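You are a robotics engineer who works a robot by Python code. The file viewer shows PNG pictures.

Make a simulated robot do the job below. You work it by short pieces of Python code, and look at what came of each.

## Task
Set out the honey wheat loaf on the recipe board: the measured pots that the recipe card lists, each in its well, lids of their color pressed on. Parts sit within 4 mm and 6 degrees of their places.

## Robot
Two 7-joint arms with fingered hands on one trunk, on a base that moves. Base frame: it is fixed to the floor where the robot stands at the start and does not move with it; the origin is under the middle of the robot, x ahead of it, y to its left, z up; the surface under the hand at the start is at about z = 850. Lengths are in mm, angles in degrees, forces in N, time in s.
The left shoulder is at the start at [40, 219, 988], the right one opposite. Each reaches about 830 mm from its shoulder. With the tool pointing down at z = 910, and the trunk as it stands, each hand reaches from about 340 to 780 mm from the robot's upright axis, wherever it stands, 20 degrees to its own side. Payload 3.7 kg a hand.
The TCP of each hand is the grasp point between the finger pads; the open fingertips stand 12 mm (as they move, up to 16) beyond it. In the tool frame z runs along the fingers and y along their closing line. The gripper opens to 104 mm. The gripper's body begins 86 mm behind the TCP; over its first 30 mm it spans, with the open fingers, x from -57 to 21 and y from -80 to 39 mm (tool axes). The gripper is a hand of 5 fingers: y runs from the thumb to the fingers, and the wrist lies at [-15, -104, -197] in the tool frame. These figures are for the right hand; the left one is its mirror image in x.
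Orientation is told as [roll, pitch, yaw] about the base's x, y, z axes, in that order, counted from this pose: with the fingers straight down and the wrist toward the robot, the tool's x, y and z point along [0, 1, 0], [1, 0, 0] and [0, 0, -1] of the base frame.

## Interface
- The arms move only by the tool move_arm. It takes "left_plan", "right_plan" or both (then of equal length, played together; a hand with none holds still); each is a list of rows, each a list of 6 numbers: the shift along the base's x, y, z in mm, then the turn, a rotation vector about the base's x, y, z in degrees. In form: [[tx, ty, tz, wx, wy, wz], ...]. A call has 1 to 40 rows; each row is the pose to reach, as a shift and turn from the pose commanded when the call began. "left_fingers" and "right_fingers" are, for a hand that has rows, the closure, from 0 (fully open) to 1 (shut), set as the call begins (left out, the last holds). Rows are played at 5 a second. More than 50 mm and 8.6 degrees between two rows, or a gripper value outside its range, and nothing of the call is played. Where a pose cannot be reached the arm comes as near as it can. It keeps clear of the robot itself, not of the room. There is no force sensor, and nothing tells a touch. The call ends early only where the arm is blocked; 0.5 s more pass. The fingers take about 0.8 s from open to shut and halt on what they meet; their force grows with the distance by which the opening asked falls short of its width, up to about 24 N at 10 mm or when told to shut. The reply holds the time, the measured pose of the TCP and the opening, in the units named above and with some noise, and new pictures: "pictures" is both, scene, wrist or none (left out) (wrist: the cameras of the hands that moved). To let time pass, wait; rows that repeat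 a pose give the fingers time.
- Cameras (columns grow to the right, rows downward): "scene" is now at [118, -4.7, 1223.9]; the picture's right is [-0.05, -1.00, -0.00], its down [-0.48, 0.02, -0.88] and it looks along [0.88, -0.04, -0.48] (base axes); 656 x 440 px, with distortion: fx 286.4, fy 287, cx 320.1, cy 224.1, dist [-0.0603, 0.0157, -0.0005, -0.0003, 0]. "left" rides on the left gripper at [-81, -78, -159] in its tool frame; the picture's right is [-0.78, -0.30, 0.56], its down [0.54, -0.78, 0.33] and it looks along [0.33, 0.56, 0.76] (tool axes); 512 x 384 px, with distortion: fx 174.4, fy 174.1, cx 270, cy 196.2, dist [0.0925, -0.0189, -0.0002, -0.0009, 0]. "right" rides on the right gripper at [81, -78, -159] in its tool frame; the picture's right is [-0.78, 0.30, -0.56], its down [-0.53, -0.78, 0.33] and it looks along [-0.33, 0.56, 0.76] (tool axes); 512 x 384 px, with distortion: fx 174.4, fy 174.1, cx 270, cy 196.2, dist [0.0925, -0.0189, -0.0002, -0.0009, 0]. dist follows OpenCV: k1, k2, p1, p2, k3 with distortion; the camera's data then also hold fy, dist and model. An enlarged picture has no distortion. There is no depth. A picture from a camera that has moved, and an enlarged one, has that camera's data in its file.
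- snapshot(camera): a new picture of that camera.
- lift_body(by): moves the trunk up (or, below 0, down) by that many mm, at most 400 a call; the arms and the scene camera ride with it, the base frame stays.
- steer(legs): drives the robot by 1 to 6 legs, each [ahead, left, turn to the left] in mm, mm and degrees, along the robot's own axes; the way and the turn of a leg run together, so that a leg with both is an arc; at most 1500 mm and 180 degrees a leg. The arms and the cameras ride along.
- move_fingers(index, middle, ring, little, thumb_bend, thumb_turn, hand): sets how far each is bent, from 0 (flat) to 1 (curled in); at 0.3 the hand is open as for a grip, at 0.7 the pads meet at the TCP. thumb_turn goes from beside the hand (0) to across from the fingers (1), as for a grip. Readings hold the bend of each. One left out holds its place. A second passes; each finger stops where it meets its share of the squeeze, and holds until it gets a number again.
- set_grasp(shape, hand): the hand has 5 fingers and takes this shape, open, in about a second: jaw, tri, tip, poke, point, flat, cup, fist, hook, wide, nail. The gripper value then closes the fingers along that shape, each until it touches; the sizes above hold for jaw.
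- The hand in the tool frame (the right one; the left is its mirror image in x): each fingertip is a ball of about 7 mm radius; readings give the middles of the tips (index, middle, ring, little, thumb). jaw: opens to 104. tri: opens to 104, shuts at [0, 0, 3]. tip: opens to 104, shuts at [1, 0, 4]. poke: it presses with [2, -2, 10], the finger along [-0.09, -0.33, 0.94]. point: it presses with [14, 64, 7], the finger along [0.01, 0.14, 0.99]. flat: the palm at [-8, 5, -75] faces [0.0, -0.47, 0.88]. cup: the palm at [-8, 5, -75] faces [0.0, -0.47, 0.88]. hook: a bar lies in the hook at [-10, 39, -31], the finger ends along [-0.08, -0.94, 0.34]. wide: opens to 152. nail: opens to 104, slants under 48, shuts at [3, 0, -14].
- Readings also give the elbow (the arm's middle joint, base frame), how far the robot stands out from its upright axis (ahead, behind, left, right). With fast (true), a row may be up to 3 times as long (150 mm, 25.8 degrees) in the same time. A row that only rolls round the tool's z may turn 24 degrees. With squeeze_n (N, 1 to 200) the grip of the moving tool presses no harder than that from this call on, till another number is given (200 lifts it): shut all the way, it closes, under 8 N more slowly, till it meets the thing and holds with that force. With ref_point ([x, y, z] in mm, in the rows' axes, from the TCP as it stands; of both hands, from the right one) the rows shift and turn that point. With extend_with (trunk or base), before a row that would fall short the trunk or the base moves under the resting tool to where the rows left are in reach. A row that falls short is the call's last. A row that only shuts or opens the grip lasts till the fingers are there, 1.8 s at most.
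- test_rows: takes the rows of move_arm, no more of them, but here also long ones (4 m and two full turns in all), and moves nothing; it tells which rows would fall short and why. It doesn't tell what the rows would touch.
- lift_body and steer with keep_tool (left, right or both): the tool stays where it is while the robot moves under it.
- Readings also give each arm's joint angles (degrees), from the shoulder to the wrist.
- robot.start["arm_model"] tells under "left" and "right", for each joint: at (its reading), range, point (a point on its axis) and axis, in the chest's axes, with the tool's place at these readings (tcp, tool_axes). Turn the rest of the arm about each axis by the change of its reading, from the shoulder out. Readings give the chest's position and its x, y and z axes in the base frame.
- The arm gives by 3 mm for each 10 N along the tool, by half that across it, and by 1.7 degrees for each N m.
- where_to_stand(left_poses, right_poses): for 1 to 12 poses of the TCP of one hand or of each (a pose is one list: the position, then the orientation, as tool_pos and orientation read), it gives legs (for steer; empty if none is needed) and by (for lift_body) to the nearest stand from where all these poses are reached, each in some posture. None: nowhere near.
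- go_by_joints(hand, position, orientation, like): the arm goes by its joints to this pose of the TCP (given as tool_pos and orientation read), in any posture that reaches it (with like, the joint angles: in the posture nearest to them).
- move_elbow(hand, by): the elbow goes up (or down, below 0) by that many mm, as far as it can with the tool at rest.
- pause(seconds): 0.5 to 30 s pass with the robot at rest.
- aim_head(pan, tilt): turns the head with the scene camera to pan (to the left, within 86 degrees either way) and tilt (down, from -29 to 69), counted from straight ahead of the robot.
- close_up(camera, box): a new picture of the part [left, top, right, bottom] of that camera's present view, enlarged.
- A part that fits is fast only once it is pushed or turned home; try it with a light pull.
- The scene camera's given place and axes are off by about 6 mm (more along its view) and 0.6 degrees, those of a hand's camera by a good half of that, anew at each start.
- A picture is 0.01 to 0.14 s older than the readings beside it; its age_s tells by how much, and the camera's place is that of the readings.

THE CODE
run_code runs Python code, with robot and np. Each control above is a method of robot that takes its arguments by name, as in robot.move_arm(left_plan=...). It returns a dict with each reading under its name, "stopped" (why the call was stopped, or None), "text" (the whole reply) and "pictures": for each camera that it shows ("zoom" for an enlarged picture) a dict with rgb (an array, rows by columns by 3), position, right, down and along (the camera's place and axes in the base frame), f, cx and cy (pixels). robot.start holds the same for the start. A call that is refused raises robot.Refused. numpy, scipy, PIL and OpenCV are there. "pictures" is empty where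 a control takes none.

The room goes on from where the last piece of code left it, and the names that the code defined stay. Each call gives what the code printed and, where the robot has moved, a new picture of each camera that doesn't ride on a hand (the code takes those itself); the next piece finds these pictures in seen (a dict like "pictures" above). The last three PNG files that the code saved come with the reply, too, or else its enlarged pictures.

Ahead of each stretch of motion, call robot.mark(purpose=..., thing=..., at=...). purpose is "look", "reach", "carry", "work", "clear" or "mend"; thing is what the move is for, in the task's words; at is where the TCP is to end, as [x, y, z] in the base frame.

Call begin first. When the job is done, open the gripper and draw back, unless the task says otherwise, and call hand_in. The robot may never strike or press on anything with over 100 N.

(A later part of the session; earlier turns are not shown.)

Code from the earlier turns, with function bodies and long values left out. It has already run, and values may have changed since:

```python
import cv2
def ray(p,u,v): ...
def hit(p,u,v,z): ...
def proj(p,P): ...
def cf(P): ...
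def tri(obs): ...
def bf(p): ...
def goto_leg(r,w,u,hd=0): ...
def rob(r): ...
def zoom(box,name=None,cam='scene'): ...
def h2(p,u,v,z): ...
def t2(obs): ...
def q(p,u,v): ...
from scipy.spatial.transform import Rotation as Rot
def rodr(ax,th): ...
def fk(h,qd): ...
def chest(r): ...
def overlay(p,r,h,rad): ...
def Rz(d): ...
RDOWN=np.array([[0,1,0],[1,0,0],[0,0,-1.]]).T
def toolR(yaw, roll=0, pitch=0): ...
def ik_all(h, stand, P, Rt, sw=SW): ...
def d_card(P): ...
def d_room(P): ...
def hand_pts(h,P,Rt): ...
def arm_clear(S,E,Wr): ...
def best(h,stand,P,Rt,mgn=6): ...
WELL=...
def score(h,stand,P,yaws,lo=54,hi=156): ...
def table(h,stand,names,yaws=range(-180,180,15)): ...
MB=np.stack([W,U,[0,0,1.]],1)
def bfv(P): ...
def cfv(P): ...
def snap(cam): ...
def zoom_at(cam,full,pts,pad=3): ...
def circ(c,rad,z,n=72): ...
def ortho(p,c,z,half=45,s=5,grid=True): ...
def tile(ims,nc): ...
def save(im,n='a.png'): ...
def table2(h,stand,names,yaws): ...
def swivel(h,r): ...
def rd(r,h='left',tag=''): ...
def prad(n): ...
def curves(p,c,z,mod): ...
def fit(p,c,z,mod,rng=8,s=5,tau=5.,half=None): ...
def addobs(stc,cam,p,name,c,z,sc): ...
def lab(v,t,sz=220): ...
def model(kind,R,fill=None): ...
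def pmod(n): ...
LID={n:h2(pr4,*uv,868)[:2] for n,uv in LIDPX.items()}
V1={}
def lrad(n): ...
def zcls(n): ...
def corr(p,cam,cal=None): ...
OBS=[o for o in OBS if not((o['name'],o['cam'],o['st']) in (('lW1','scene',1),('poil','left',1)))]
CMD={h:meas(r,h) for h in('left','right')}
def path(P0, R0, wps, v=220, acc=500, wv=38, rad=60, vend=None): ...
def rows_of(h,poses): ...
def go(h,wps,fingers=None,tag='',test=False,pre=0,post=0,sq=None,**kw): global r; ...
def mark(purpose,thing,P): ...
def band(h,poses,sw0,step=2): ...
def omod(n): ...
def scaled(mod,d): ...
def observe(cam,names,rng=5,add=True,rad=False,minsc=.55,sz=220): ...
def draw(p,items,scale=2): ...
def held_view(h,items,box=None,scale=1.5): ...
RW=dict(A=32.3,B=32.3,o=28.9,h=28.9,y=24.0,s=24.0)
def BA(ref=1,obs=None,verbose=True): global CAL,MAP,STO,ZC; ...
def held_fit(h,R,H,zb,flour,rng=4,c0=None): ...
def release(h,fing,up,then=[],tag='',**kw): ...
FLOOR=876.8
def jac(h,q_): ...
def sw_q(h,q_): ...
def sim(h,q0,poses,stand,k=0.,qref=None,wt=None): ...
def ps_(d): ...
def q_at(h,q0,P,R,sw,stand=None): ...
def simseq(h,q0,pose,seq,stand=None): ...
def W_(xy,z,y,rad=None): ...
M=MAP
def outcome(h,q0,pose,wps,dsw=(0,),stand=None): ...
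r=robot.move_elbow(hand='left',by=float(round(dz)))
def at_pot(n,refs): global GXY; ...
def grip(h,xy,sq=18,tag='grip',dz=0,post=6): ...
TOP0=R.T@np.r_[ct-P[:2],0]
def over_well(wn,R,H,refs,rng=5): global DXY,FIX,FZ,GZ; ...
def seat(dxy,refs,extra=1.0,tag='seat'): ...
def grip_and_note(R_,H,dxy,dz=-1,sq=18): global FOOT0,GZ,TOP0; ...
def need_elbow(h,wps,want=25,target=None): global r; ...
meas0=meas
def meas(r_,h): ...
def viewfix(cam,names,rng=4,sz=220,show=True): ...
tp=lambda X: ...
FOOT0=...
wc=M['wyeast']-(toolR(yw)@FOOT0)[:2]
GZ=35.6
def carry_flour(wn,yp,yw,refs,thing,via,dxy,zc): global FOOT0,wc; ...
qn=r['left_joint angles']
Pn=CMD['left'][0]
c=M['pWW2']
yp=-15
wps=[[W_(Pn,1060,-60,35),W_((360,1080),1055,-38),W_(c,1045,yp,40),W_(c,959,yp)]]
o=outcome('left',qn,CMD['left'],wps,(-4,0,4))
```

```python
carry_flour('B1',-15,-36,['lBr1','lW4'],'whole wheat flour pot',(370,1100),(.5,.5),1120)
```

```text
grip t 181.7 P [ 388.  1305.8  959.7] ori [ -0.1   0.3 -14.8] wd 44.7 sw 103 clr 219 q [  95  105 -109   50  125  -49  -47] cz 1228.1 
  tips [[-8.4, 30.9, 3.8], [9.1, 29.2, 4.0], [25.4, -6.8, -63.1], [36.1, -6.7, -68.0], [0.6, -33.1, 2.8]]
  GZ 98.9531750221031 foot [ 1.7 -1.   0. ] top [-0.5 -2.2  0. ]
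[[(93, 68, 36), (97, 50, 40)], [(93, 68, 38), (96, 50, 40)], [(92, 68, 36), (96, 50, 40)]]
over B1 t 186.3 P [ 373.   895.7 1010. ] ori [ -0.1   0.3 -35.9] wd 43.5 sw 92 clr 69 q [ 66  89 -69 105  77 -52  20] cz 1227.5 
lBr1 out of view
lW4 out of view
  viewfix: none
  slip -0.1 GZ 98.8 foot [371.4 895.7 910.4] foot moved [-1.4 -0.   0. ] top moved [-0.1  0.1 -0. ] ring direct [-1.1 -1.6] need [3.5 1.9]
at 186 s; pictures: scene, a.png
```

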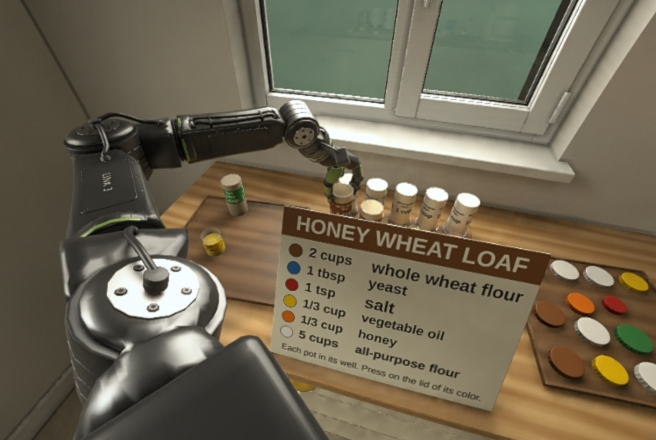

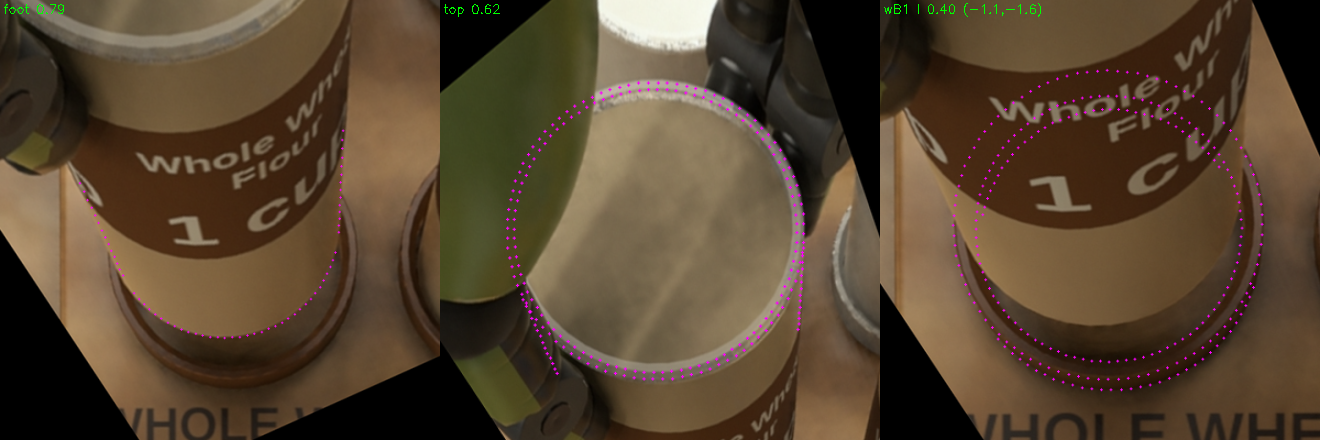

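```python
seat([2.7,.3],[],extra=.5)
```

```text
seat t 187.8 P [376.1 896.  974.4] ori [ -0.1   0.2 -36.1] wd 43.5 sw 95 clr 51 q [ 62  88 -72 103  74 -46  21] cz 1227.5 
  viewfix: none
  foot z 875.259974293855
at 188 s; pictures: scene, b.png
```

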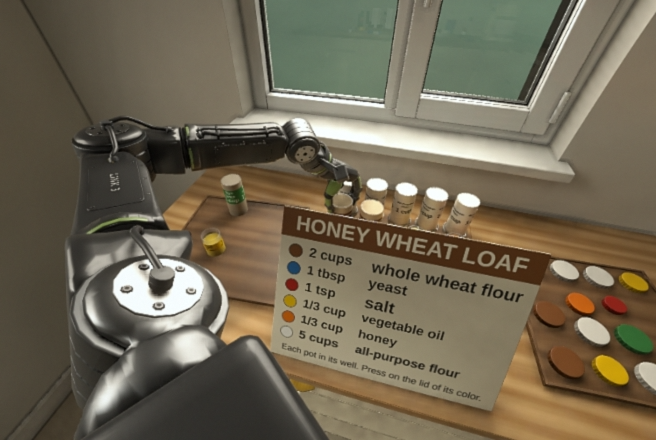

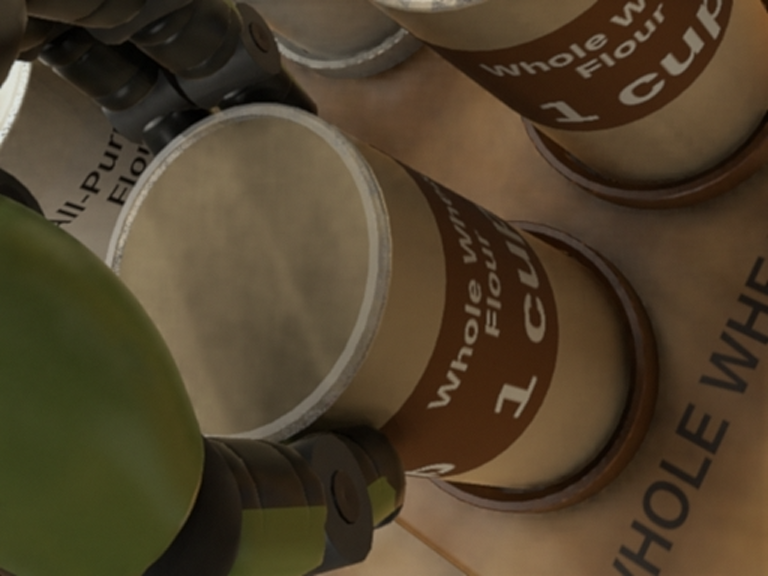

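```python
Pn=CMD['left'][0]
mark('clear','whole wheat flour pot',[370,900,1230])
go('left',[(Pn+[0,0,1],CMD['left'][1])],fingers=.32,pre=1,tag='open')
go('left',[W_(Pn,1080,-36,50),W_((370,900),1230,-50)],v=220,acc=450,post=1,tag='up')
ZC.update(qA=ZC['flour']+16.3,qo=ZC['mid']+16.3,qs=ZC['small']+16.3)
for n in WELL: MAP['q'+n]=MAP['w'+n].copy()
def zcls(n):
    if n[0]=='w': return 'ring'
    if n[0]=='l': return 'lid'
    if n[0]=='q': return 'qA' if n[1] in 'AB' else 'qo' if n[1] in 'oh' else 'qs'
    return 'flour' if prad(n[1:])>25 else 'mid' if prad(n[1:])>20 else 'small'
def omod(n):
    if n[0]=='w': return model('ring',RW[n[1]])
    if n[0]=='l': return model('lid',lrad(n[1:])-.2,11)
    if n[0]=='q': return [(27,0,'all',1.5),(25.7,0,'all',.7),(27,-2.5,'near',.7),(27,-25,'side',1)] if n[1] in 'AB' else model('pot',23.1,8) if n[1] in 'oh' else model('pot',18.1)
    return pmod(n[1:])
ZC['qA']=993.8
ims,o=observe('left',['q'+n for n in WELL],add=False,rad=True,sz=330); save(tile(ims,4),'a.png')
pl=snap('left'); save(cv2.resize(pl['rgb'],None,fx=2,fy=2,interpolation=cv2.INTER_CUBIC),'b.png')
```

```text
open t 189.3 P [376.3 895.2 975.7] ori [ -0.1   0.2 -36.1] wd 71.5 sw 95 clr 51 q [ 62  88 -72 103  74 -46  21] cz 1227.5 
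up t 191.6 P [ 369.4  899.9 1229.2] ori [  0.2   0.  -49.8] wd 71.5 sw 59 clr 148 q [ 90  78 -51  89  91 -92  -2] cz 1233.3
at 192 s; pictures: scene, a.png, b.png
```

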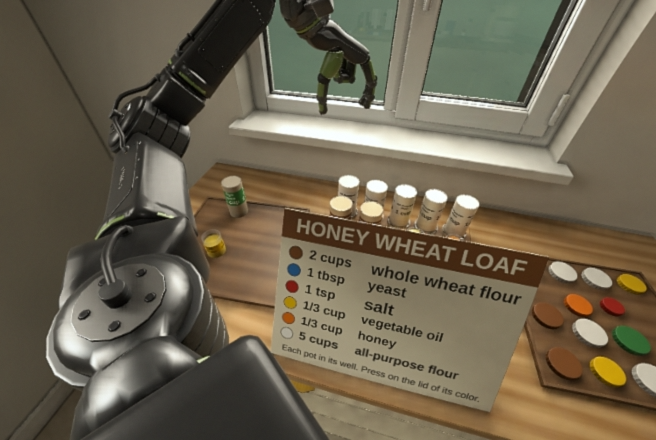

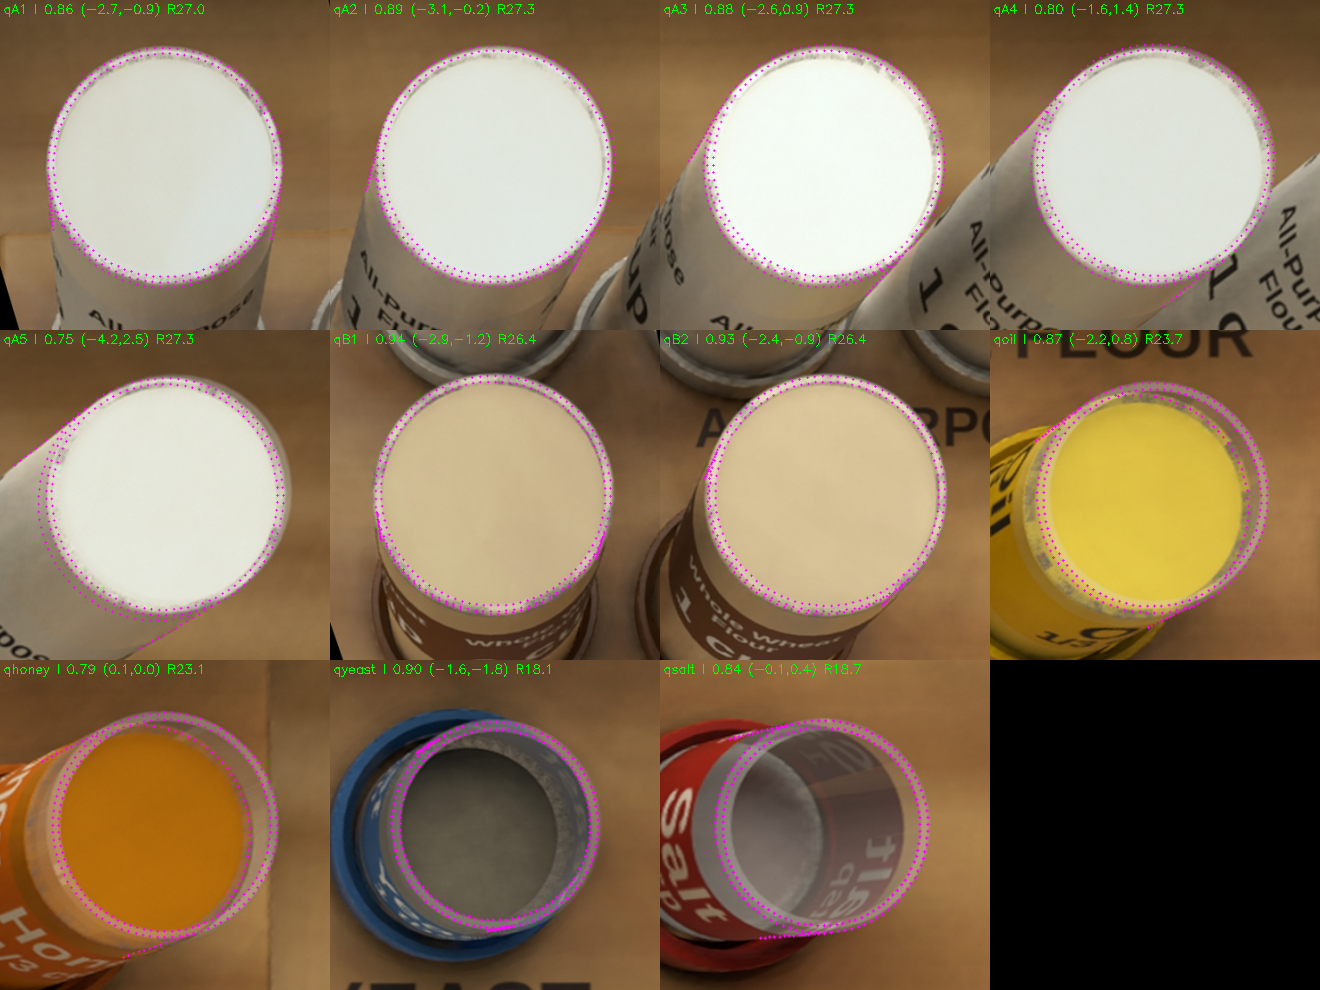

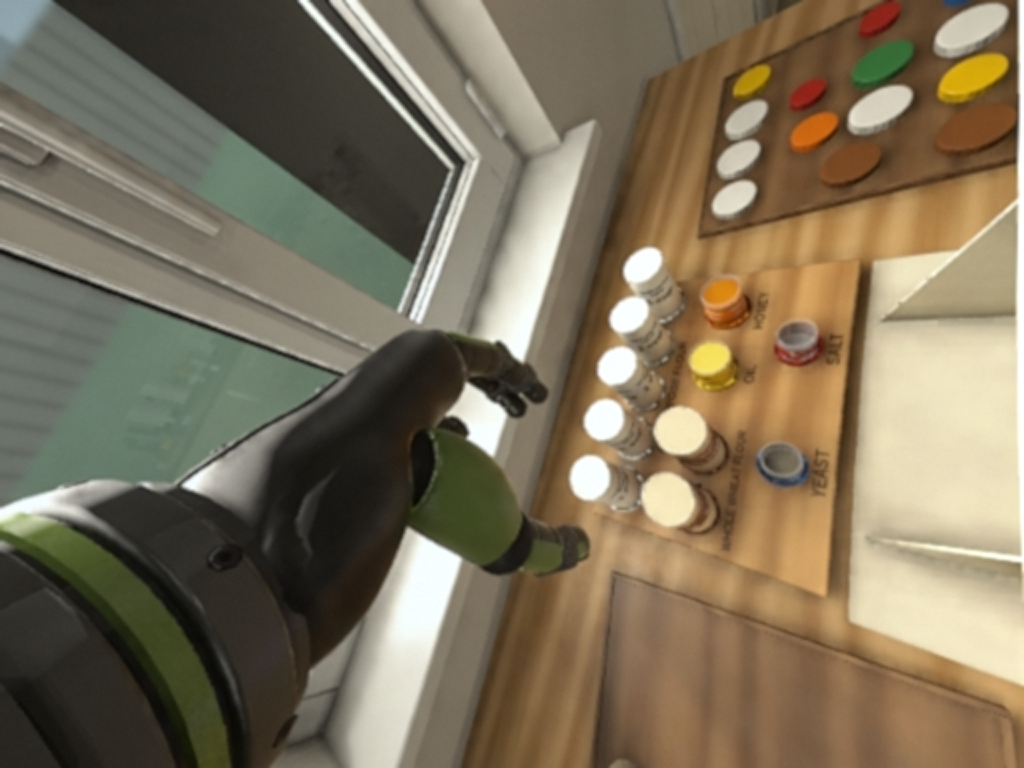

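```python
def omod(n):
    if n[0]=='w': return model('ring',RW[n[1]])
    if n[0]=='l': return model('lid',lrad(n[1:])-.2,11)
    if n[0]=='q': return model('flour',26.9) if n[1] in 'AB' else model('pot',23.3,8) if n[1] in 'oh' else model('pot',18.2)
    return pmod(n[1:])
ZC['qA']=991
ims,o=observe('left',['q'+n for n in WELL]+['wyeast','wsalt','whoney','woil','lW1','lW2','lW3','lO','lR1','lBr1','lW4','lG','lY2'])
i2,o=observe('scene',['qA1','qA2','qA3','qA4','qA5','lW1','lW2','lW3','lO','lBr1','lW4','lBr2','lY2','prye','poil4'])
save(tile(ims+i2,8)[::1,::1])
TL={n:(*MAP['l'+n],871) for n in ('W1','W2','W3','W4','W5','Br1','Br2','Y2','O','R1','Bl')}
TQ={n:(*MAP['w'+n],985 if n[0] in 'AB' else 928 if n[0] in 'oh' else 915) for n in WELL}
table2('right',(-265,720,37,1230),{**TQ,**TL},list(range(-30,136,15)))
```

```text
right (-265, 720, 37, 1230)
              -30      -15        0       15       30       45       60       75       90      105      120      135
      A1        -   90-138   90-132   90-132   90-132   90-132   90-132        -        -        -        -        -
      A2   90-132   90-132   90-132   90-126   90-126   90-126   90-126   90-132        -        -        -        -
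      A3   90-126   90-126   84-126   78-120   78-120   72-120   78-126   84-126   84-132        -        -        -
      A4   84-120   78-120   72-114   66-156   60-156   54-114   54-120   60-120   78-126        -        -        -
      A5   66-114   60-156   54-156   42-156   36-156   36-156   36-114   42-120   54-126        -        -        -
      B1   90-138   90-132   90-132   90-132   90-126   90-126   90-126   90-126   90-132   90-132   90-138        -
      B2   90-132   90-126   90-126   90-132   84-120   84-120   84-120   84-120   84-126   90-126   90-132   84-132
     oil  102-120  108-120  132-144  126-150  126-156  126-156   84-114   72-114   66-120   72-126   84-126  102-132
   honey  126-150  120-156  120-156  108-156   72-156   48-156   36-156   36-108   36-114   36-120   48-126   66-132
   yeast        h        h        h        h        h        h        h        h        h        h  102-126  102-132
    salt        h        h        h        h        h        h        h        h        h        h   66-114   72-120
      W1   36-156   36-156   36-156   36-156   36-102   36-156   36-126   36-138        -        -        -        -
      W2   36-156   36-156   36-156   36-102   36-114   36-138        -        -        -        -        -        -
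      W3   36-102   36-156   36-108   36-126        -        -        -        -        -        -        -        -
      W4   36-156   36-156   90-156   36-156   36-156   36-156   36-156   36-156   48-156   60-156   72-108   84-120
      W5    36-72    36-72    36-72    36-72  108-156   90-156   36-156   48-156   60-156   72-156   84-156   90-156
     Br1   36-156   36-156   36-156   36-156   36-156   36-156   36-156   36-156   42-156   48-156   66-108   72-156
     Br2        h  108-156  114-156  114-156  114-156  108-156   96-156   36-156   48-156   60-156   66-156   78-156
      Y2  114-156    36-72    36-72    36-72  114-156  108-156   90-156   42-156   54-156   66-156   72-156   84-156
       O   36-156   36-156   36-156   36-156   36-156   36-156   36-156   36-108   36-138        -        -        -
      R1   36-156   36-156   36-156   36-156   36-156   36-108        -        -        -        -        -        -
      Bl  114-156  114-156  108-156   96-156   36-156   36-144   36-120        -        -        -        -        -
at 192 s; pictures: a.png
```

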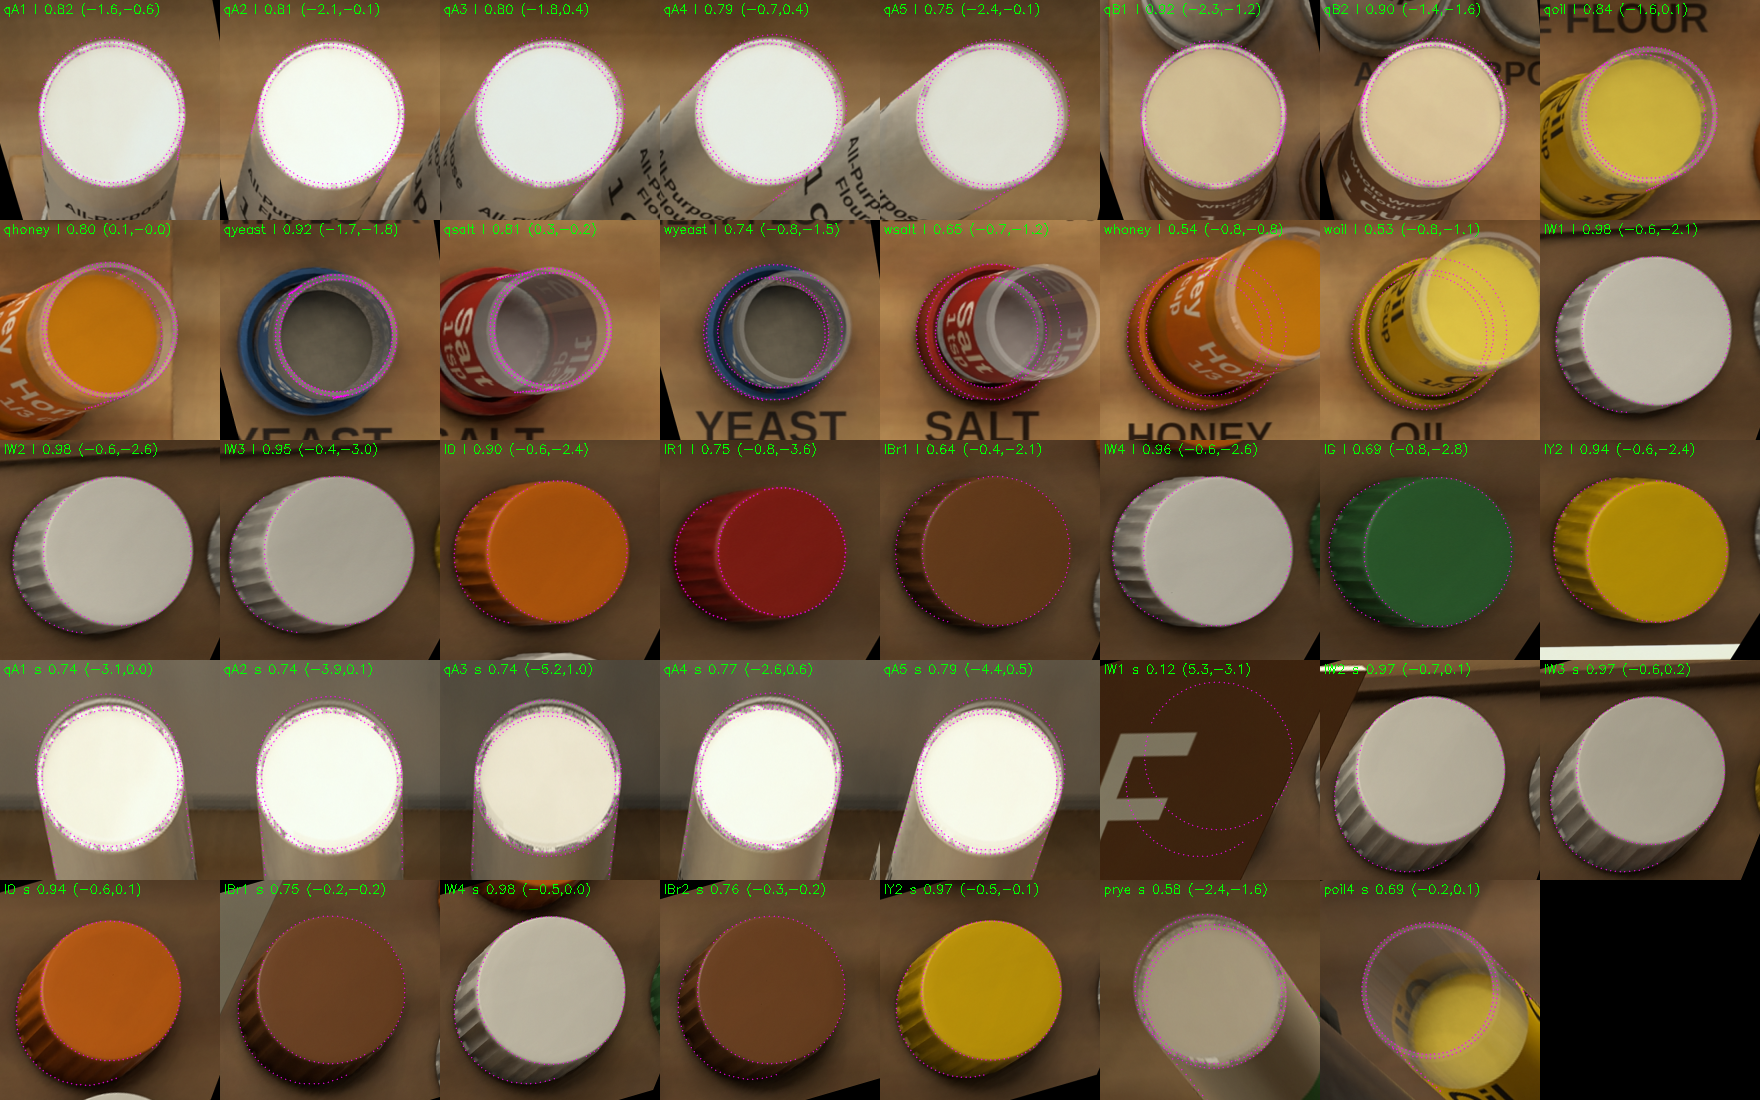

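```python
mark('reach','lids',[306,860,1360])
r=robot.steer(legs=[goto_leg(r,-272,718,37)]); print(rob(r),r['stopped'])
r=robot.aim_head(pan=-52,tilt=44); rd(r); rd(r,'right'); print(r['stands out'],cfv(r['chest position']))
ST=2
pl=snap('left'); pr=snap('right')
save(cv2.resize(pl['rgb'],None,fx=2,fy=2,interpolation=cv2.INTER_CUBIC),'a.png');save(cv2.resize(pr['rgb'],None,fx=2,fy=2,interpolation=cv2.INTER_CUBIC),'b.png')
```

```text
[-273.   723.7   36.7] None
 t 197.6 P [-191.4 1362.  1229.7] ori [ 0.2  0.1 22.9] wd 71.5 sw 59 clr 487 q [ 90  78 -51  89  91 -92  -2] cz 1232.7 
 t 197.6 P [ 294.8  867.5 1356.8] ori [ 0.   0.2 36.8] wd 103.9 sw 77 clr 179 q [ 121   36  -76   73  -98   98 -144] cz 1232.7 
[623.0, 287.0, 586.0, 463.0] [-273.6  723.3 1232.7]
at 198 s; pictures: scene, a.png, b.png
```

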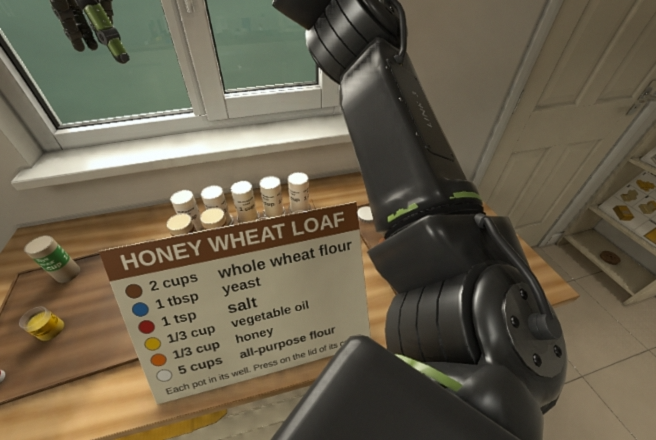

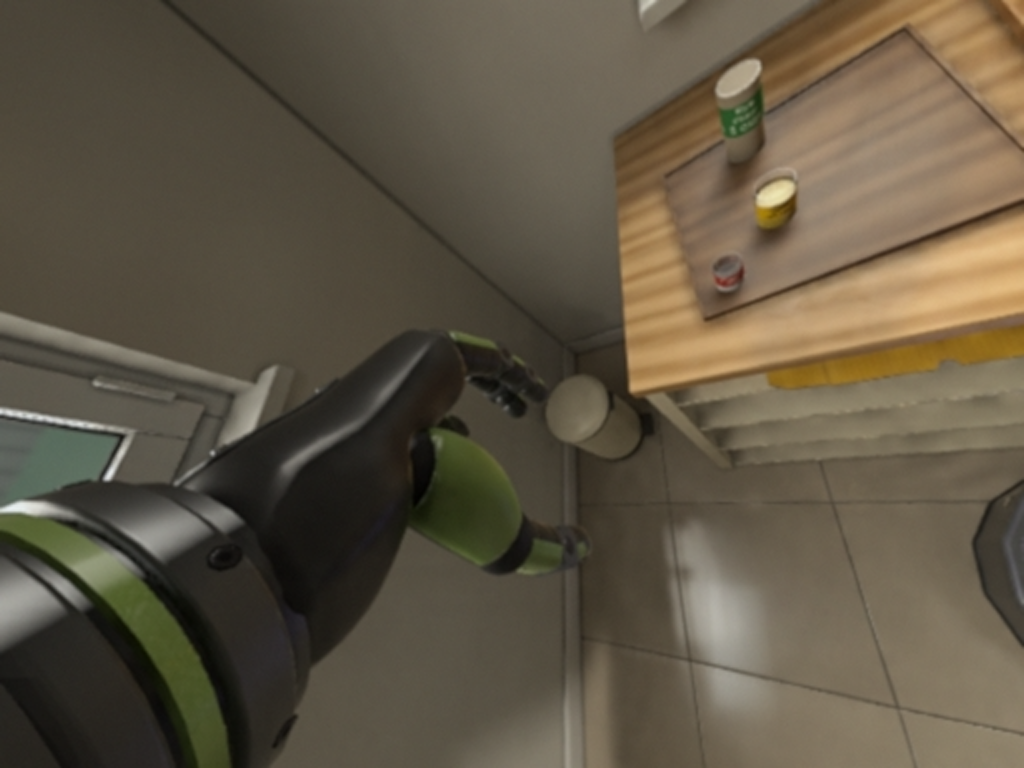

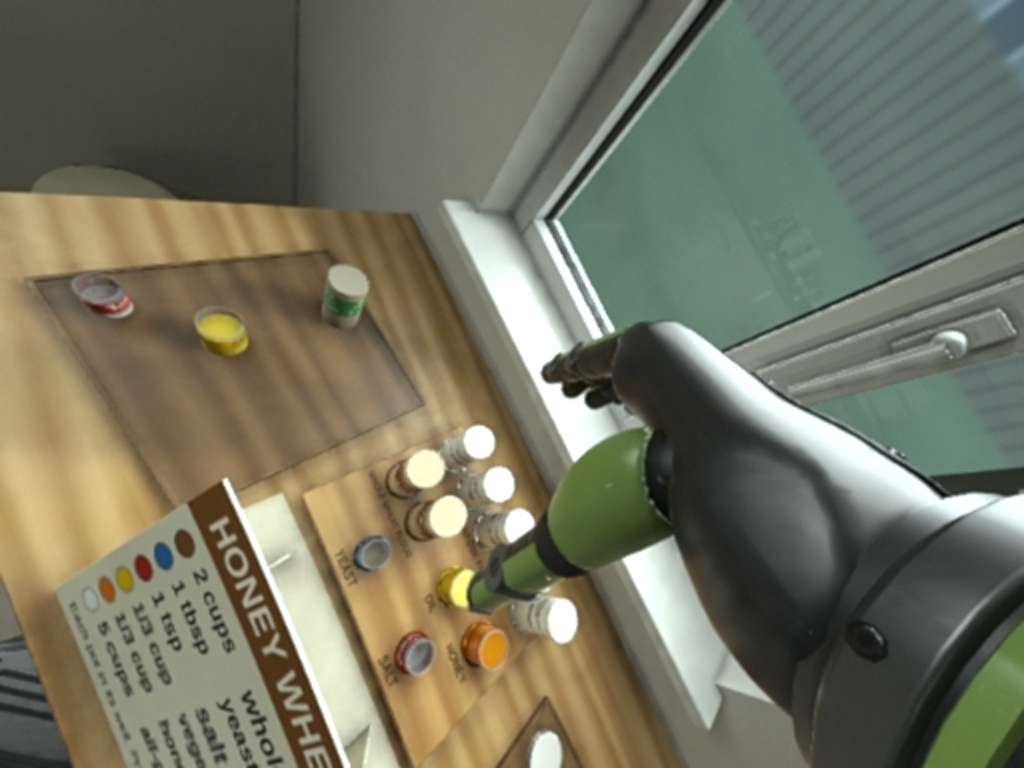

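```python
ims,o=observe('right',['qA1','qA2','qA5','qB1','qB2','qhoney','qyeast','qsalt','lW1','prye','poil4','psaltT'],rng=7)
i2,o=observe('scene',['qA1','qA2','qA3','qA4','qA5','prye','poil4'],rng=8)
i3,o=observe('left',['prye','poil4','psaltT'],rng=7)
save(tile(ims+i2+i3,8))
from collections import Counter
def prune():
    global OBS
    key=lambda o:(o['cam'],)+tuple(np.round(o['p']['position'],2)); seen_={}
    for o in OBS: seen_[key(o),o['name']]=o
    ob=list(seen_.values()); cn=Counter(key(o) for o in ob); OBS=[o for o in ob if cn[key(o)]>=3]; print(len(OBS),'obs',len({key(o) for o in OBS}),'views')
prune(); import time; t0=time.time(); BA(2); print(time.time()-t0)
print({k:(MAP[k]-MAP['w'+k[1:]]).round(1).tolist() for k in MAP if k[0]=='q'})
save(tile([ortho(corr(V1['lW1',c],c),MAP['lW1'],860.5,55,5) for c in ('left','right')],2),'b.png')
```

```text
276 obs 30 views
z {'flour': (974.2, 1.6), 'lid': (871.9, 1.7), 'mid': (920.5, 1.6), 'ring': (884.2, 1.7), 'small': (906.4, 4.1), 'qA': (988.5, 3.9), 'qo': (935.6, 1.6), 'qs': (922.8, 1.7)}
left [ 0.4  -2.11 -2.41  0.12 -0.28  0.02] [0.97 0.72 1.26 0.04 0.05 0.05]
right [ 3.07 -1.13  6.06  0.07 -0.11  0.12] [1.31 1.13 1.37 0.09 0.1  0.08]
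scene [ 8.99 -1.64  3.67 -0.04 -0.12  0.09] [0.89 1.36 1.31 0.07 0.07 0.06]
stance {0: array([ 0.24,  0.27, -0.03]), 1: array([ 0.55, -0.17, -0.05])} rms 0.44 sd xy [1.25 1.13] view rms [0.53 0.42 0.38 0.05 0.05 0.03]
bad [('prye', 'left', 1, array([0.5 , 1.51])), ('poil4', 'right', 2, array([-0.56, -5.78])), ('psaltT', 'left', 2, array([-6.56, -0.29]))]
8.27896237373352
{'qA1': [1.0, 0.7], 'qA2': [0.3, 0.5], 'qA3': [0.2, 0.6], 'qA4': [1.2, 0.2], 'qA5': [-0.5, -0.7], 'qB1': [-0.5, 0.2], 'qB2': [0.4, -0.5], 'qoil': [-0.5, 0.9], 'qhoney': [1.1, 0.4], 'qyeast': [-1.0, -0.1], 'qsalt': [0.9, 1.1]}
at 198 s; pictures: a.png, b.png
```

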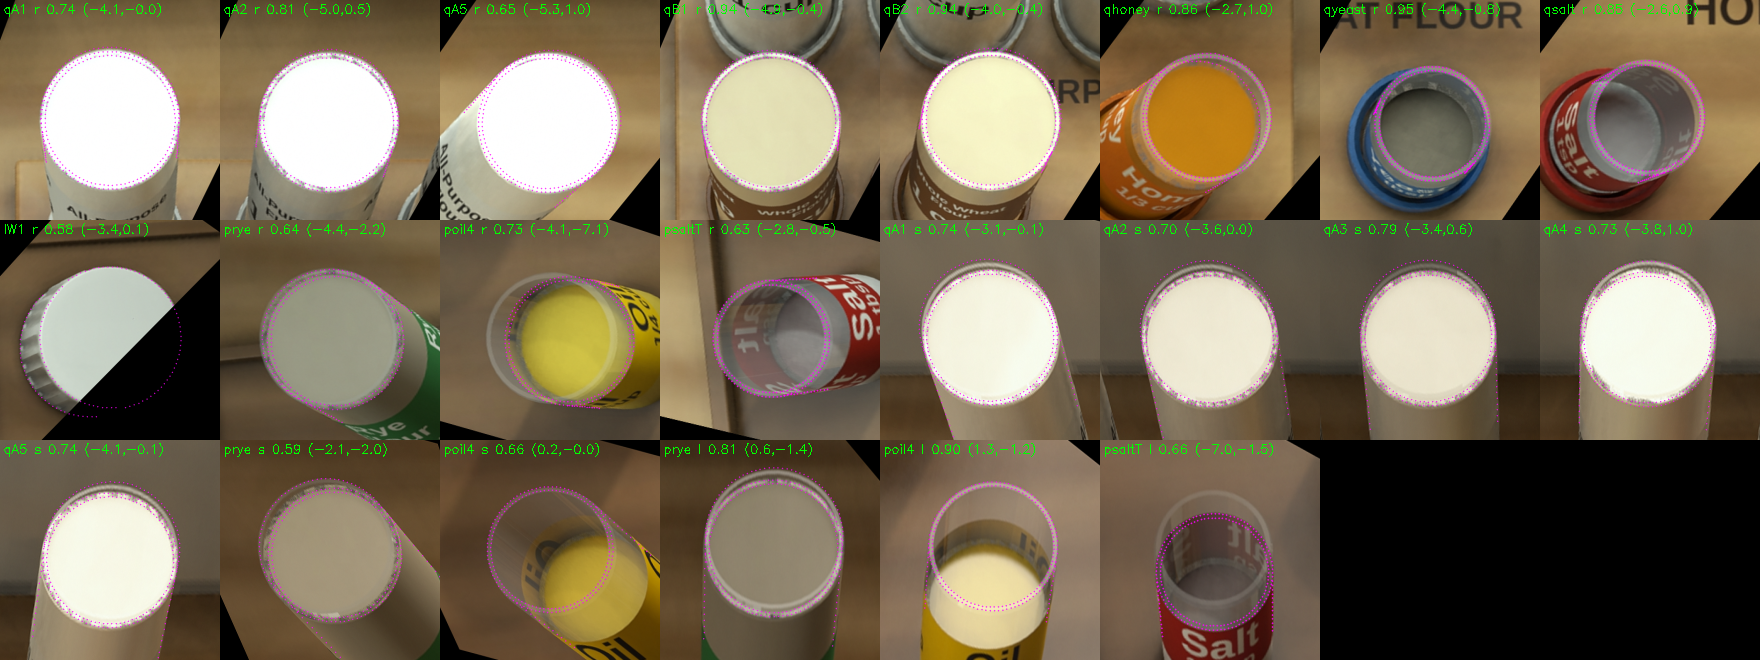

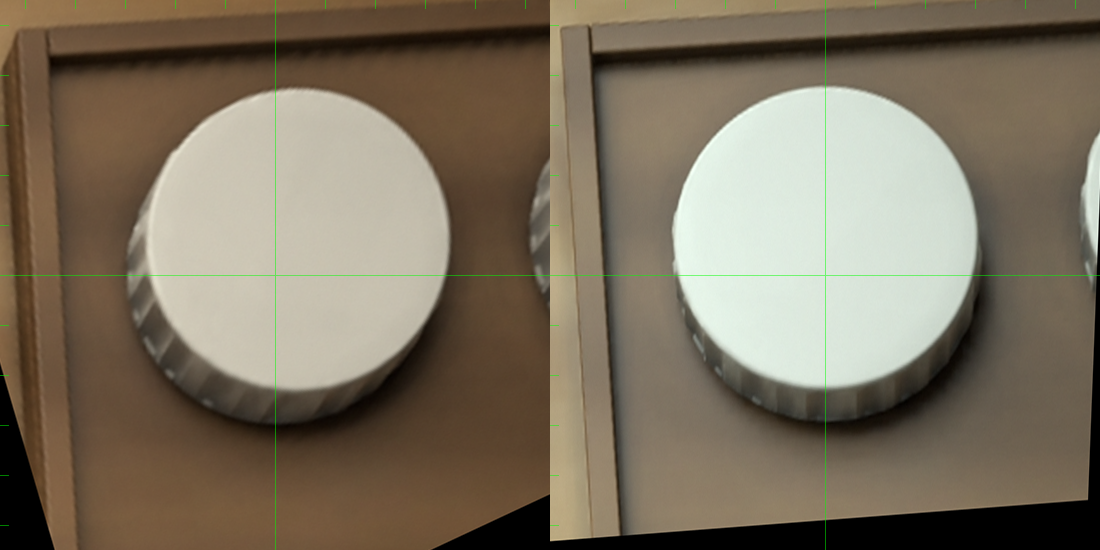

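```python
OBS=[o for o in OBS if not((o['name'],o['cam'],o['st']) in (('poil4','right',2),('psaltT','left',2)))]
STAND=(*cfv(r['chest position'])[:2],rob(r)[2],1231); M=MAP
CMD['right']=meas(r,'right'); CMD['left']=meas0(r,'left')
print({k:M['l'+k].round().tolist() for k in LID})
ta=np.radians(3.6); TE1=np.array([np.cos(ta),np.sin(ta)]); TE2=np.array([-np.sin(ta),np.cos(ta)])
def rim_d(p):
    d=p-M['lW1']; a_,b_=d@TE1,d@TE2; return min(44-a_,a_+290,43.5-b_,b_+290)
def lid_clear(n,yaw,left):
    R=toolR(yaw); g=lrad(n)+7+6; out=1e9
    for x,y in ((8.5,g-1),(-8.5,g-1),(0,-g)):
        p=M['l'+n]+(R@[x,y,0])[:2]; out=min(out,rim_d(p)-6)
        for m in left:
            if m!=n: out=min(out,np.linalg.norm(p-M['l'+m])-lrad(m)-7.5)
    return out
ORDER=[('W1','A5'),('W2','A4'),('W3','A3'),('O','honey'),('W4','A2'),('Br1','B2'),('Br2','B1'),('Y2','oil'),('W5','A1'),('R1','salt'),('Bl','yeast')]
left=set(LID); yaws=list(range(-75,121,15)); print('     ',' '.join('%7d'%y for y in yaws))
for n,wn in ORDER:
    row=[]
    for y in yaws:
        P=(*M['l'+n],871); b=best('right',STAND,P,toolR(y)); g=[] if b is None or b['hand']<10 else b['good'][(b['good']>=50)&(b['good']<=110)]
        row.append('%3.0f/%-3d'%(lid_clear(n,y,left),len(g)))
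    print('%5s'%n,' '.join(row)); left.discard(n)
```

```text
{'W1': [404.0, 401.0], 'W2': [412.0, 320.0], 'W3': [414.0, 241.0], 'Y1': [419.0, 161.0], 'O': [316.0, 313.0], 'R1': [334.0, 236.0], 'Br1': [269.0, 391.0], 'W4': [249.0, 311.0], 'G': [254.0, 231.0], 'R2': [264.0, 142.0], 'Br2': [164.0, 386.0], 'Y2': [169.0, 306.0], 'W5': [174.0, 226.0], 'Bl': [179.0, 146.0]}
          -75     -60     -45     -30     -15       0      15      30      45      60      75      90     105     120
   W1  -5/10   -1/10    4/10   -2/10   -5/9    -4/9    -5/9    -3/10    1/10   -2/10   -5/10   -5/0    -5/0    -4/0  
   W2  -1/10    3/10    1/10   -5/10   -7/9    -7/9    -8/10   -6/10   -2/10    5/0     2/0    -1/0     1/0     9/0  
   W3   3/10    6/10    4/10   -2/10   -4/10   -4/10   -5/10   -3/0     1/0     8/0     8/0     3/0     5/0    12/0  
    O  13/9    12/10   13/10    3/10   -5/10   -9/10   -7/10    0/10   10/10   20/10   20/10   13/10   11/0    14/0  
   W4  -0/10    3/10   11/10   16/10    8/10    3/10    5/10   12/10    7/10    3/10    4/10   -0/10    1/9     8/7  
  Br1  -4/0    -0/0     6/10   14/10   25/10   25/10   22/10   12/10    4/10   -1/10   -4/10   -4/10   -5/10   -3/8  
  Br2  -5/0    -1/0     5/0     8/0     3/5     1/4     2/4     5/5     3/6    -2/8    -5/10   -5/10   -6/9    -4/8  
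   Y2   3/10    5/9    12/6    11/5     6/4     4/4     5/4     8/5    14/6    14/9     7/10    3/10    4/8    10/7  
   W5   8/9    11/7    15/5     6/4     0/4     1/4    -0/4     3/6    11/10   20/10   13/10    8/9    10/7    17/5  
   R1  43/10   34/10   25/10   17/10   11/10    8/10   10/10   14/10   22/10   30/0    39/0    44/0    35/0    26/0  
   Bl  10/10   11/7    14/5    15/5    11/5     9/6    10/9    13/10   18/10   16/0    12/0    10/0    11/0    13/0
at 198 s; pictures: none, as the robot has not moved
```

```python
YP=dict(W1=-45,W2=-55,W3=-55,O=65,W4=30,Br1=15,Br2=35,Y2=60,W5=60,R1=45,Bl=50)
YW=dict(A5=10,A4=10,A3=10,honey=70,A2=25,B2=35,B1=35,oil=75,A1=30,salt=120,yeast=120)
RIM=dict(qA=992.5,qo=935.8,qs=922.8)
def rimz(wn): return RIM[zcls('q'+wn)]
def to_lid_wp(P,yaw0,n):
    c=M['l'+n]; y=YP[n]; wp=[]
    if P[2]<1045: wp.append(W_(P,1050,yaw0,30))
    if P[1]>640 and P[0]<330: wp.append(W_((330,min(P[1]-40,640)),1055,yaw0-10,50))
    if c[0]<300: wp.append(W_((330,450),1030,(yaw0+2*y)/3,70))
    return wp+[W_(c,960,y,60),W_(c,872,y)]
def to_pot_wp(P,n,wn,wc,zh):
    y0,y=YP[n],YW[wn]; wp=[W_(P,930,y0,30)]
    if P[0]<300: wp.append(W_((330,450),1030,(2*y0+y)/3,70))
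    if wn in('salt','yeast'): return wp+[W_((335,min(wc[1]-60,620)),1050,y-10,60),W_(wc+[20,-20],1050,y,40),W_(wc,990,y,30),W_(wc,zh,y)]
    return wp+[W_((wc[0]*.6+P[0]*.4 if P[0]>=300 else wc[0]*.5+165,min(wc[1]-50,530)),1050,(y0+2*y)/3,60),W_(wc,1050,y,35),W_(wc,zh,y)]
first=[W_((370,560),1220,0),W_(M['lW1'],1050,-45),W_(M['lW1'],960,-45)]
SEQ=[('first',first),('W1',[W_(M['lW1'],872,-45)])]
for i,(n,wn) in enumerate(ORDER):
    if i: SEQ.append((n,to_lid_wp(np.r_[M['q'+ORDER[i-1][1]],rimz(ORDER[i-1][1])],YW[ORDER[i-1][1]],n)))
    SEQ.append(('->'+wn,to_pot_wp(np.r_[M['l'+n],872],n,wn,M['q'+wn],rimz(wn)-5)))
simseq('right',r['right_joint angles'],CMD['right'],SEQ);
```

```text
first      sw 100 minclr  89 hand 103  margin  14(j6) [  93.   94. -107.   93. -129.   74.  -89.]
W1         sw 114 minclr  75 hand  91  margin  31(j3) [  85.   87. -116.   86. -131.   60.  -77.]
->A5       sw  98 minclr  76 hand  57  margin  32(j3) [  93.   77. -103.   83. -113.   51. -137.]
W2         sw 118 minclr  82 hand  57  margin  29(j3) [  85.   89. -118.   74. -124.   56.  -81.]
->A4       sw  98 minclr  62 hand  56  margin  30(j3) [  92.   67. -102.   82. -116.   54. -128.]
W3         sw 123 minclr  67 hand  56  margin  25(j3) [  85.   90. -122.   62. -116.   46.  -93.]
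->A3       sw  99 minclr  56 hand  57  margin  26(j3) [  91.   56. -101.   77. -118.   57. -121.]
O          sw  63 minclr  60 hand  57  margin  -1(j1) [ 171.  113. -148.   29.  -87.   82. -173.]
->honey    sw 100 minclr  77 hand  45  margin  -1(j1) [  72.   80.  -88.   78.  -61.   47. -173.]
W4         sw  75 minclr  79 hand  46  margin  -1(j7) [ 125.  136. -119.   88.  -90.   57. -173.]
->A2       sw 105 minclr  56 hand  50  margin  -1(j7) [  95.   46. -109.   67. -106.   47. -137.]
Br1        sw  91 minclr  60 hand  48  margin   1(j7) [ 113.  130. -128.  107. -116.   39. -170.]
->B2       sw 103 minclr  59 hand  44  margin   1(j7) [  98.   56. -110.   93. -115.   49. -129.]
Br2        sw  93 minclr  65 hand  55  margin  -1(j7) [ 106.  145. -122.  113.  -91.   42. -173.]
->B1       sw 100 minclr  51 hand  47  margin  -1(j7) [  93.   44. -104.   83. -116.   53. -127.]
Y2         sw  58 minclr  56 hand  54  margin  -1(j7) [ 137.  140. -110.   79.  -90.   88. -173.]
->oil      sw  88 minclr  29 hand  48  margin  -1(j1) [  60.   69.  -67.   79.  -77.   52. -173.]
W5         sw  57 minclr  28 hand  49  margin  -1(j7) [ 142.  124. -110.   41.  -90.   93. -173.]
->A1       sw 128 minclr  89 hand  48  margin  -1(j7) [ 102.   28. -133.   53.  -78.   36. -146.]
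R1         sw -126 minclr  87 hand  48  margin  -1(j1) [  91.  -24.  -54.    1. -112. -116.  137.]
->salt     sw 129 minclr  58 hand  36  margin  -1(j1) [ -63.  117.   26.   84.  156.  -54. -105.]
Bl         sw 133 minclr  63 hand  38  margin  -1(j5) [  97.  116. -141.   39.  165.  -72. -114.]
->yeast    sw  70 minclr -45 hand  34  margin  -1(j5) [ 55.  48. -54.  75. 100. -76. -67.]
at 198 s; pictures: none, as the robot has not moved
```

```python
P1=np.array([385.,520,1230]); R1=toolR(-10)
for sw in (70,80,90):
    k=ik_all('right',STAND,P1,R1,np.radians([float(sw)])); Q=k['Q'][:,0]; i=[j for j in range(4) if Q[j][5]<0 and k['mg'][j,0]>0]; print(sw,Q[i],k['mg'][i,0])
    if not i: continue
    SEQ[0]=('first',first[1:])
    simseq('right',Q[i[0]],(P1,R1),SEQ);
```

```text
70 [[ 142.    83.2 -109.5   95.5   67.6  -99.4   49. ]
 [ -38.    96.8   70.5   95.5   67.6  -99.4   49. ]] [15.6 15.6]
first      sw  96 minclr  87 hand 103  margin  13(j3) [ 124.   95. -134.   93.   49.  -76.   89.]
W1         sw 118 minclr  75 hand  91  margin   0(j3) [ 113.   86. -147.   86.   50.  -58.  105.]
->A5       sw 108 minclr  76 hand  57  margin   2(j3) [ 117.   74. -133.   83.   73.  -44.   46.]
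W2         sw 120 minclr  92 hand  57  margin  -1(j3) [ 113.   88. -148.   74.   57.  -55.  100.]
->A4       sw 112 minclr  83 hand  56  margin   1(j3) [ 111.   63. -130.   82.   71.  -45.   57.]
W3         sw 122 minclr  89 hand  56  margin  -1(j3) [ 112.   90. -148.   62.   64.  -46.   87.]
->A3       sw 112 minclr  84 hand  57  margin   1(j3) [ 105.   53. -123.   77.   70.  -49.   63.]
O          sw  87 minclr  89 hand  57  margin   8(j3) [ 136.  113. -139.   55.  118.  -72.  -88.]
->honey    sw 109 minclr  74 hand  45  margin  11(j3) [ 106.   81. -129.   83.  126.  -40.  -52.]
W4         sw  72 minclr  77 hand  46  margin   8(j2) [ 127.  139. -118.   91.   87.  -59.  -42.]
->A2       sw 114 minclr  79 hand  50  margin   8(j2) [ 101.   44. -121.   67.   81.  -42.   45.]
Br1        sw  77 minclr  81 hand  48  margin  10(j2) [ 126.  137. -128.  107.   62.  -50.    2.]
->B2       sw 111 minclr  67 hand  44  margin  11(j2) [ 107.   53. -124.   93.   68.  -43.   55.]
Br2        sw  82 minclr  74 hand  55  margin  -1(j2) [ 115.  148. -121.  115.   83.  -52.  -35.]
->B1       sw 104 minclr  62 hand  47  margin  -1(j2) [  96.   43. -108.   83.   66.  -51.   54.]
Y2         sw  81 minclr  67 hand  54  margin   5(j2) [ 117.  142. -115.   89.  105.  -72.  -79.]
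->oil      sw 108 minclr  47 hand  48  margin   5(j2) [  95.   70. -116.   82.  121.  -38.  -44.]
W5         sw  77 minclr  51 hand  49  margin  11(j2) [ 121.  136. -112.   67.  107.  -82.  -92.]
->A1       sw 109 minclr  56 hand  48  margin  11(j2) [  94.   33. -112.   53.   84.  -45.   35.]
R1         sw  91 minclr  61 hand  48  margin   3(j3) [ 139.  110. -144.   38.  124.  -67.  -85.]
->salt     sw 112 minclr  45 hand  36  margin   7(j3) [  99.   71. -124.   84.  138.  -60.  -93.]
Bl         sw  69 minclr  49 hand  38  margin  18(j2) [ 128.  127. -107.   39.  102.  -87. -100.]
->yeast    sw 115 minclr  46 hand  34  margin  17(j2) [  95.   49. -122.   76.  143.  -52.  -83.]
80 [[ -3.4 101.6  29.2  95.5  74.3 -92.2  51.5]] [22.8]
first      sw  66 minclr  74 hand 103  margin  14(j6) [-10.  66.  22.  93.  31. -90.  72.]
W1         sw  68 minclr  64 hand  91  margin  26(j6) [ -9.  60.  13.  86.  25. -80.  75.]
->A5       sw  59 minclr  30 hand  57  margin  29(j6) [ 31.  62. -12.  83.  46. -73.  26.]
W2         sw  68 minclr  32 hand  57  margin  29(j6) [-10.  62.  18.  74.  26. -77.  74.]
->A4       sw  53 minclr -14 hand  56  margin  28(j6) [ 42.  53. -22.  82.  38. -78.  32.]
W3         sw  67 minclr -13 hand  56  margin  29(j6) [-13.  63.  25.  62.  29. -67.  63.]
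->A3       sw  51 minclr -50 hand  57  margin  26(j6) [ 51.  44. -31.  77.  33. -80.  37.]
O          sw  58 minclr -48 hand  57  margin  25(j6) [-24.  58.  49.  55.  91. -85. -85.]
->honey    sw 119 minclr  77 hand  45  margin  12(j1) [-54. 104.  24.  83. 139. -35. -60.]
W4         sw  43 minclr  82 hand  46  margin  16(j1) [-31.  32.  70.  91.  69. -80. -47.]
->A2       sw  51 minclr -74 hand  50  margin  27(j6) [ 59.  38. -37.  67.  39. -73.  24.]
Br1        sw 129 minclr -73 hand  48  margin  22(j2) [  64.  115. -110.  107.   47.  -12.   51.]
->B2       sw 139 minclr  71 hand  44  margin   6(j2) [-55. 141.  24.  93.  77. -24.  66.]
Br2        sw 129 minclr  78 hand  55  margin   6(j2) [  73.  130. -121.  115.  123.  -12.  -53.]
->B1       sw 135 minclr  74 hand  47  margin  -1(j2) [-64. 148.  34.  83.  82. -30.  64.]
Y2         sw  48 minclr  74 hand  54  margin  -1(j2) [-38.  31.  75.  89.  82. -96. -77.]
->oil      sw 125 minclr  62 hand  48  margin   0(j1) [-66. 117.  33.  82. 146. -30. -58.]
W5         sw 136 minclr  68 hand  49  margin  -1(j5) [  78.  120. -128.   67.  165.  -59. -117.]
->A1       sw 144 minclr 122 hand  48  margin  -1(j1) [-67. 148.  26.  56. 123. -26.  30.]
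R1         sw 130 minclr  95 hand  48  margin  -1(j1) [ 106.   96. -148.   38.  165.  -59. -101.]
->salt     sw 101 minclr  36 hand  36  margin  -1(j5) [ 77.  73. -95.  84. 127. -65. -87.]
Bl         sw  97 minclr  39 hand  38  margin  20(j2) [ 114.  124. -122.   39.  128.  -79. -104.]
->yeast    sw  96 minclr  10 hand  34  margin  21(j2) [ 78.  52. -94.  76. 123. -61. -74.]
90 [[  6.5 108.3  12.6  95.5  80.7 -84.7  53.1]] [30.3]
first      sw 108 minclr  91 hand 103  margin  25(j6) [ 24.  96. -43.  93.  55. -69.  95.]
W1         sw 109 minclr  75 hand  91  margin  47(j6) [ 20.  87. -47.  86.  47. -62. 100.]
->A5       sw  73 minclr  50 hand  57  margin  39(j6) [ 40.  71. -32.  83.  55. -65.  33.]
W2         sw 115 minclr  53 hand  57  margin  42(j6) [ 18.  88. -49.  74.  54. -58.  98.]
->A4       sw  64 minclr   4 hand  56  margin  33(j6) [ 48.  59. -35.  82.  45. -73.  37.]
W3         sw 124 minclr   7 hand  56  margin  34(j6) [ 17.  90. -54.  62.  65. -46.  87.]
->A3       sw  57 minclr -41 hand  57  margin  28(j6) [ 54.  47. -37.  77.  37. -78.  40.]
O          sw 137 minclr -39 hand  57  margin  -1(j5) [  64.   97. -114.   55.  165.  -58. -109.]
->honey    sw  98 minclr  69 hand  45  margin  -1(j5) [ 53.  82. -67.  83. 114. -47. -47.]
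W4         sw 119 minclr  72 hand  46  margin  20(j2) [  84.  123. -121.   91.  132.  -26.  -58.]
->A2       sw  52 minclr -73 hand  50  margin  21(j2) [ 59.  38. -38.  67.  39. -73.  24.]
Br1        sw 129 minclr -71 hand  48  margin  22(j2) [  64.  115. -110.  107.   47.  -12.   51.]
->B2       sw 136 minclr  71 hand  44  margin   7(j2) [-56. 140.  26.  93.  76. -26.  65.]
Br2        sw 128 minclr  78 hand  55  margin   8(j2) [  73.  130. -121.  115.  123.  -12.  -52.]
->B1       sw 135 minclr  73 hand  47  margin  -1(j2) [-64. 148.  35.  83.  82. -30.  63.]
Y2         sw  48 minclr  74 hand  54  margin  -1(j2) [-38.  31.  75.  89.  82. -96. -77.]
->oil      sw 125 minclr  62 hand  48  margin   0(j1) [-66. 117.  33.  82. 145. -30. -58.]
W5         sw 136 minclr  68 hand  49  margin  -1(j5) [  78.  120. -128.   67.  165.  -59. -117.]
->A1       sw 144 minclr 122 hand  48  margin  -1(j1) [-67. 148.  26.  56. 123. -26.  30.]
R1         sw 130 minclr  95 hand  48  margin  -1(j1) [ 106.   96. -148.   38.  165.  -59. -101.]
->salt     sw 101 minclr  36 hand  36  margin  -1(j5) [ 77.  73. -95.  84. 127. -65. -87.]
Bl         sw  97 minclr  39 hand  38  margin  20(j2) [ 114.  124. -122.   39.  128.  -79. -104.]
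->yeast    sw  96 minclr  10 hand  34  margin  21(j2) [ 78.  52. -94.  76. 123. -61. -74.]
at 198 s; pictures: none, as the robot has not moved
```

```python
q0=np.array(r['right_joint angles']); like=q_at('right',np.array([134,83,-101,95,68,-99,49.]),P1,R1,70.5); print(like)
Rc=Rz(STAND[2]); cc=np.array([STAND[0],STAND[1],STAND[3]]); mn=1e9
for t in np.linspace(0,1,11):
    T,R,pts,_=fk('right',q0+(like-q0)*t); T=Rc@T+cc; X=pts@Rc.T+cc; hp,hr=hand_pts('right',T,Rc@R); print(T.round(),'%.0f %.0f'%((d_room(hp)-hr).min(),arm_clear(X[1][None],X[3][None],X[5][None])[0]))
def ori(R): return Rot.from_matrix(MB@R@RDOWN.T).as_euler('xyz',degrees=True).tolist()
print(ori(R1))
```

```text
[ 144.8   83.1 -112.6   95.5   68.   -99.1   49.1]
[ 295.  867. 1358.] 265 177
[ 262.  920. 1396.] 291 178
[ 233.  945. 1470.] 316 178
[ 232.  929. 1561.] 321 178
[ 272.  873. 1639.] 275 178
[ 344.  790. 1674.] 246 179
[ 425.  698. 1646.] 225 180
[ 483.  618. 1561.] 180 181
[ 497.  563. 1443.] 150 182
[ 461.  533. 1323.] 153 183
[ 385.  520. 1230.] 193 184
[0.0, 0.0, -62.95]
at 198 s; pictures: none, as the robot has not moved
```

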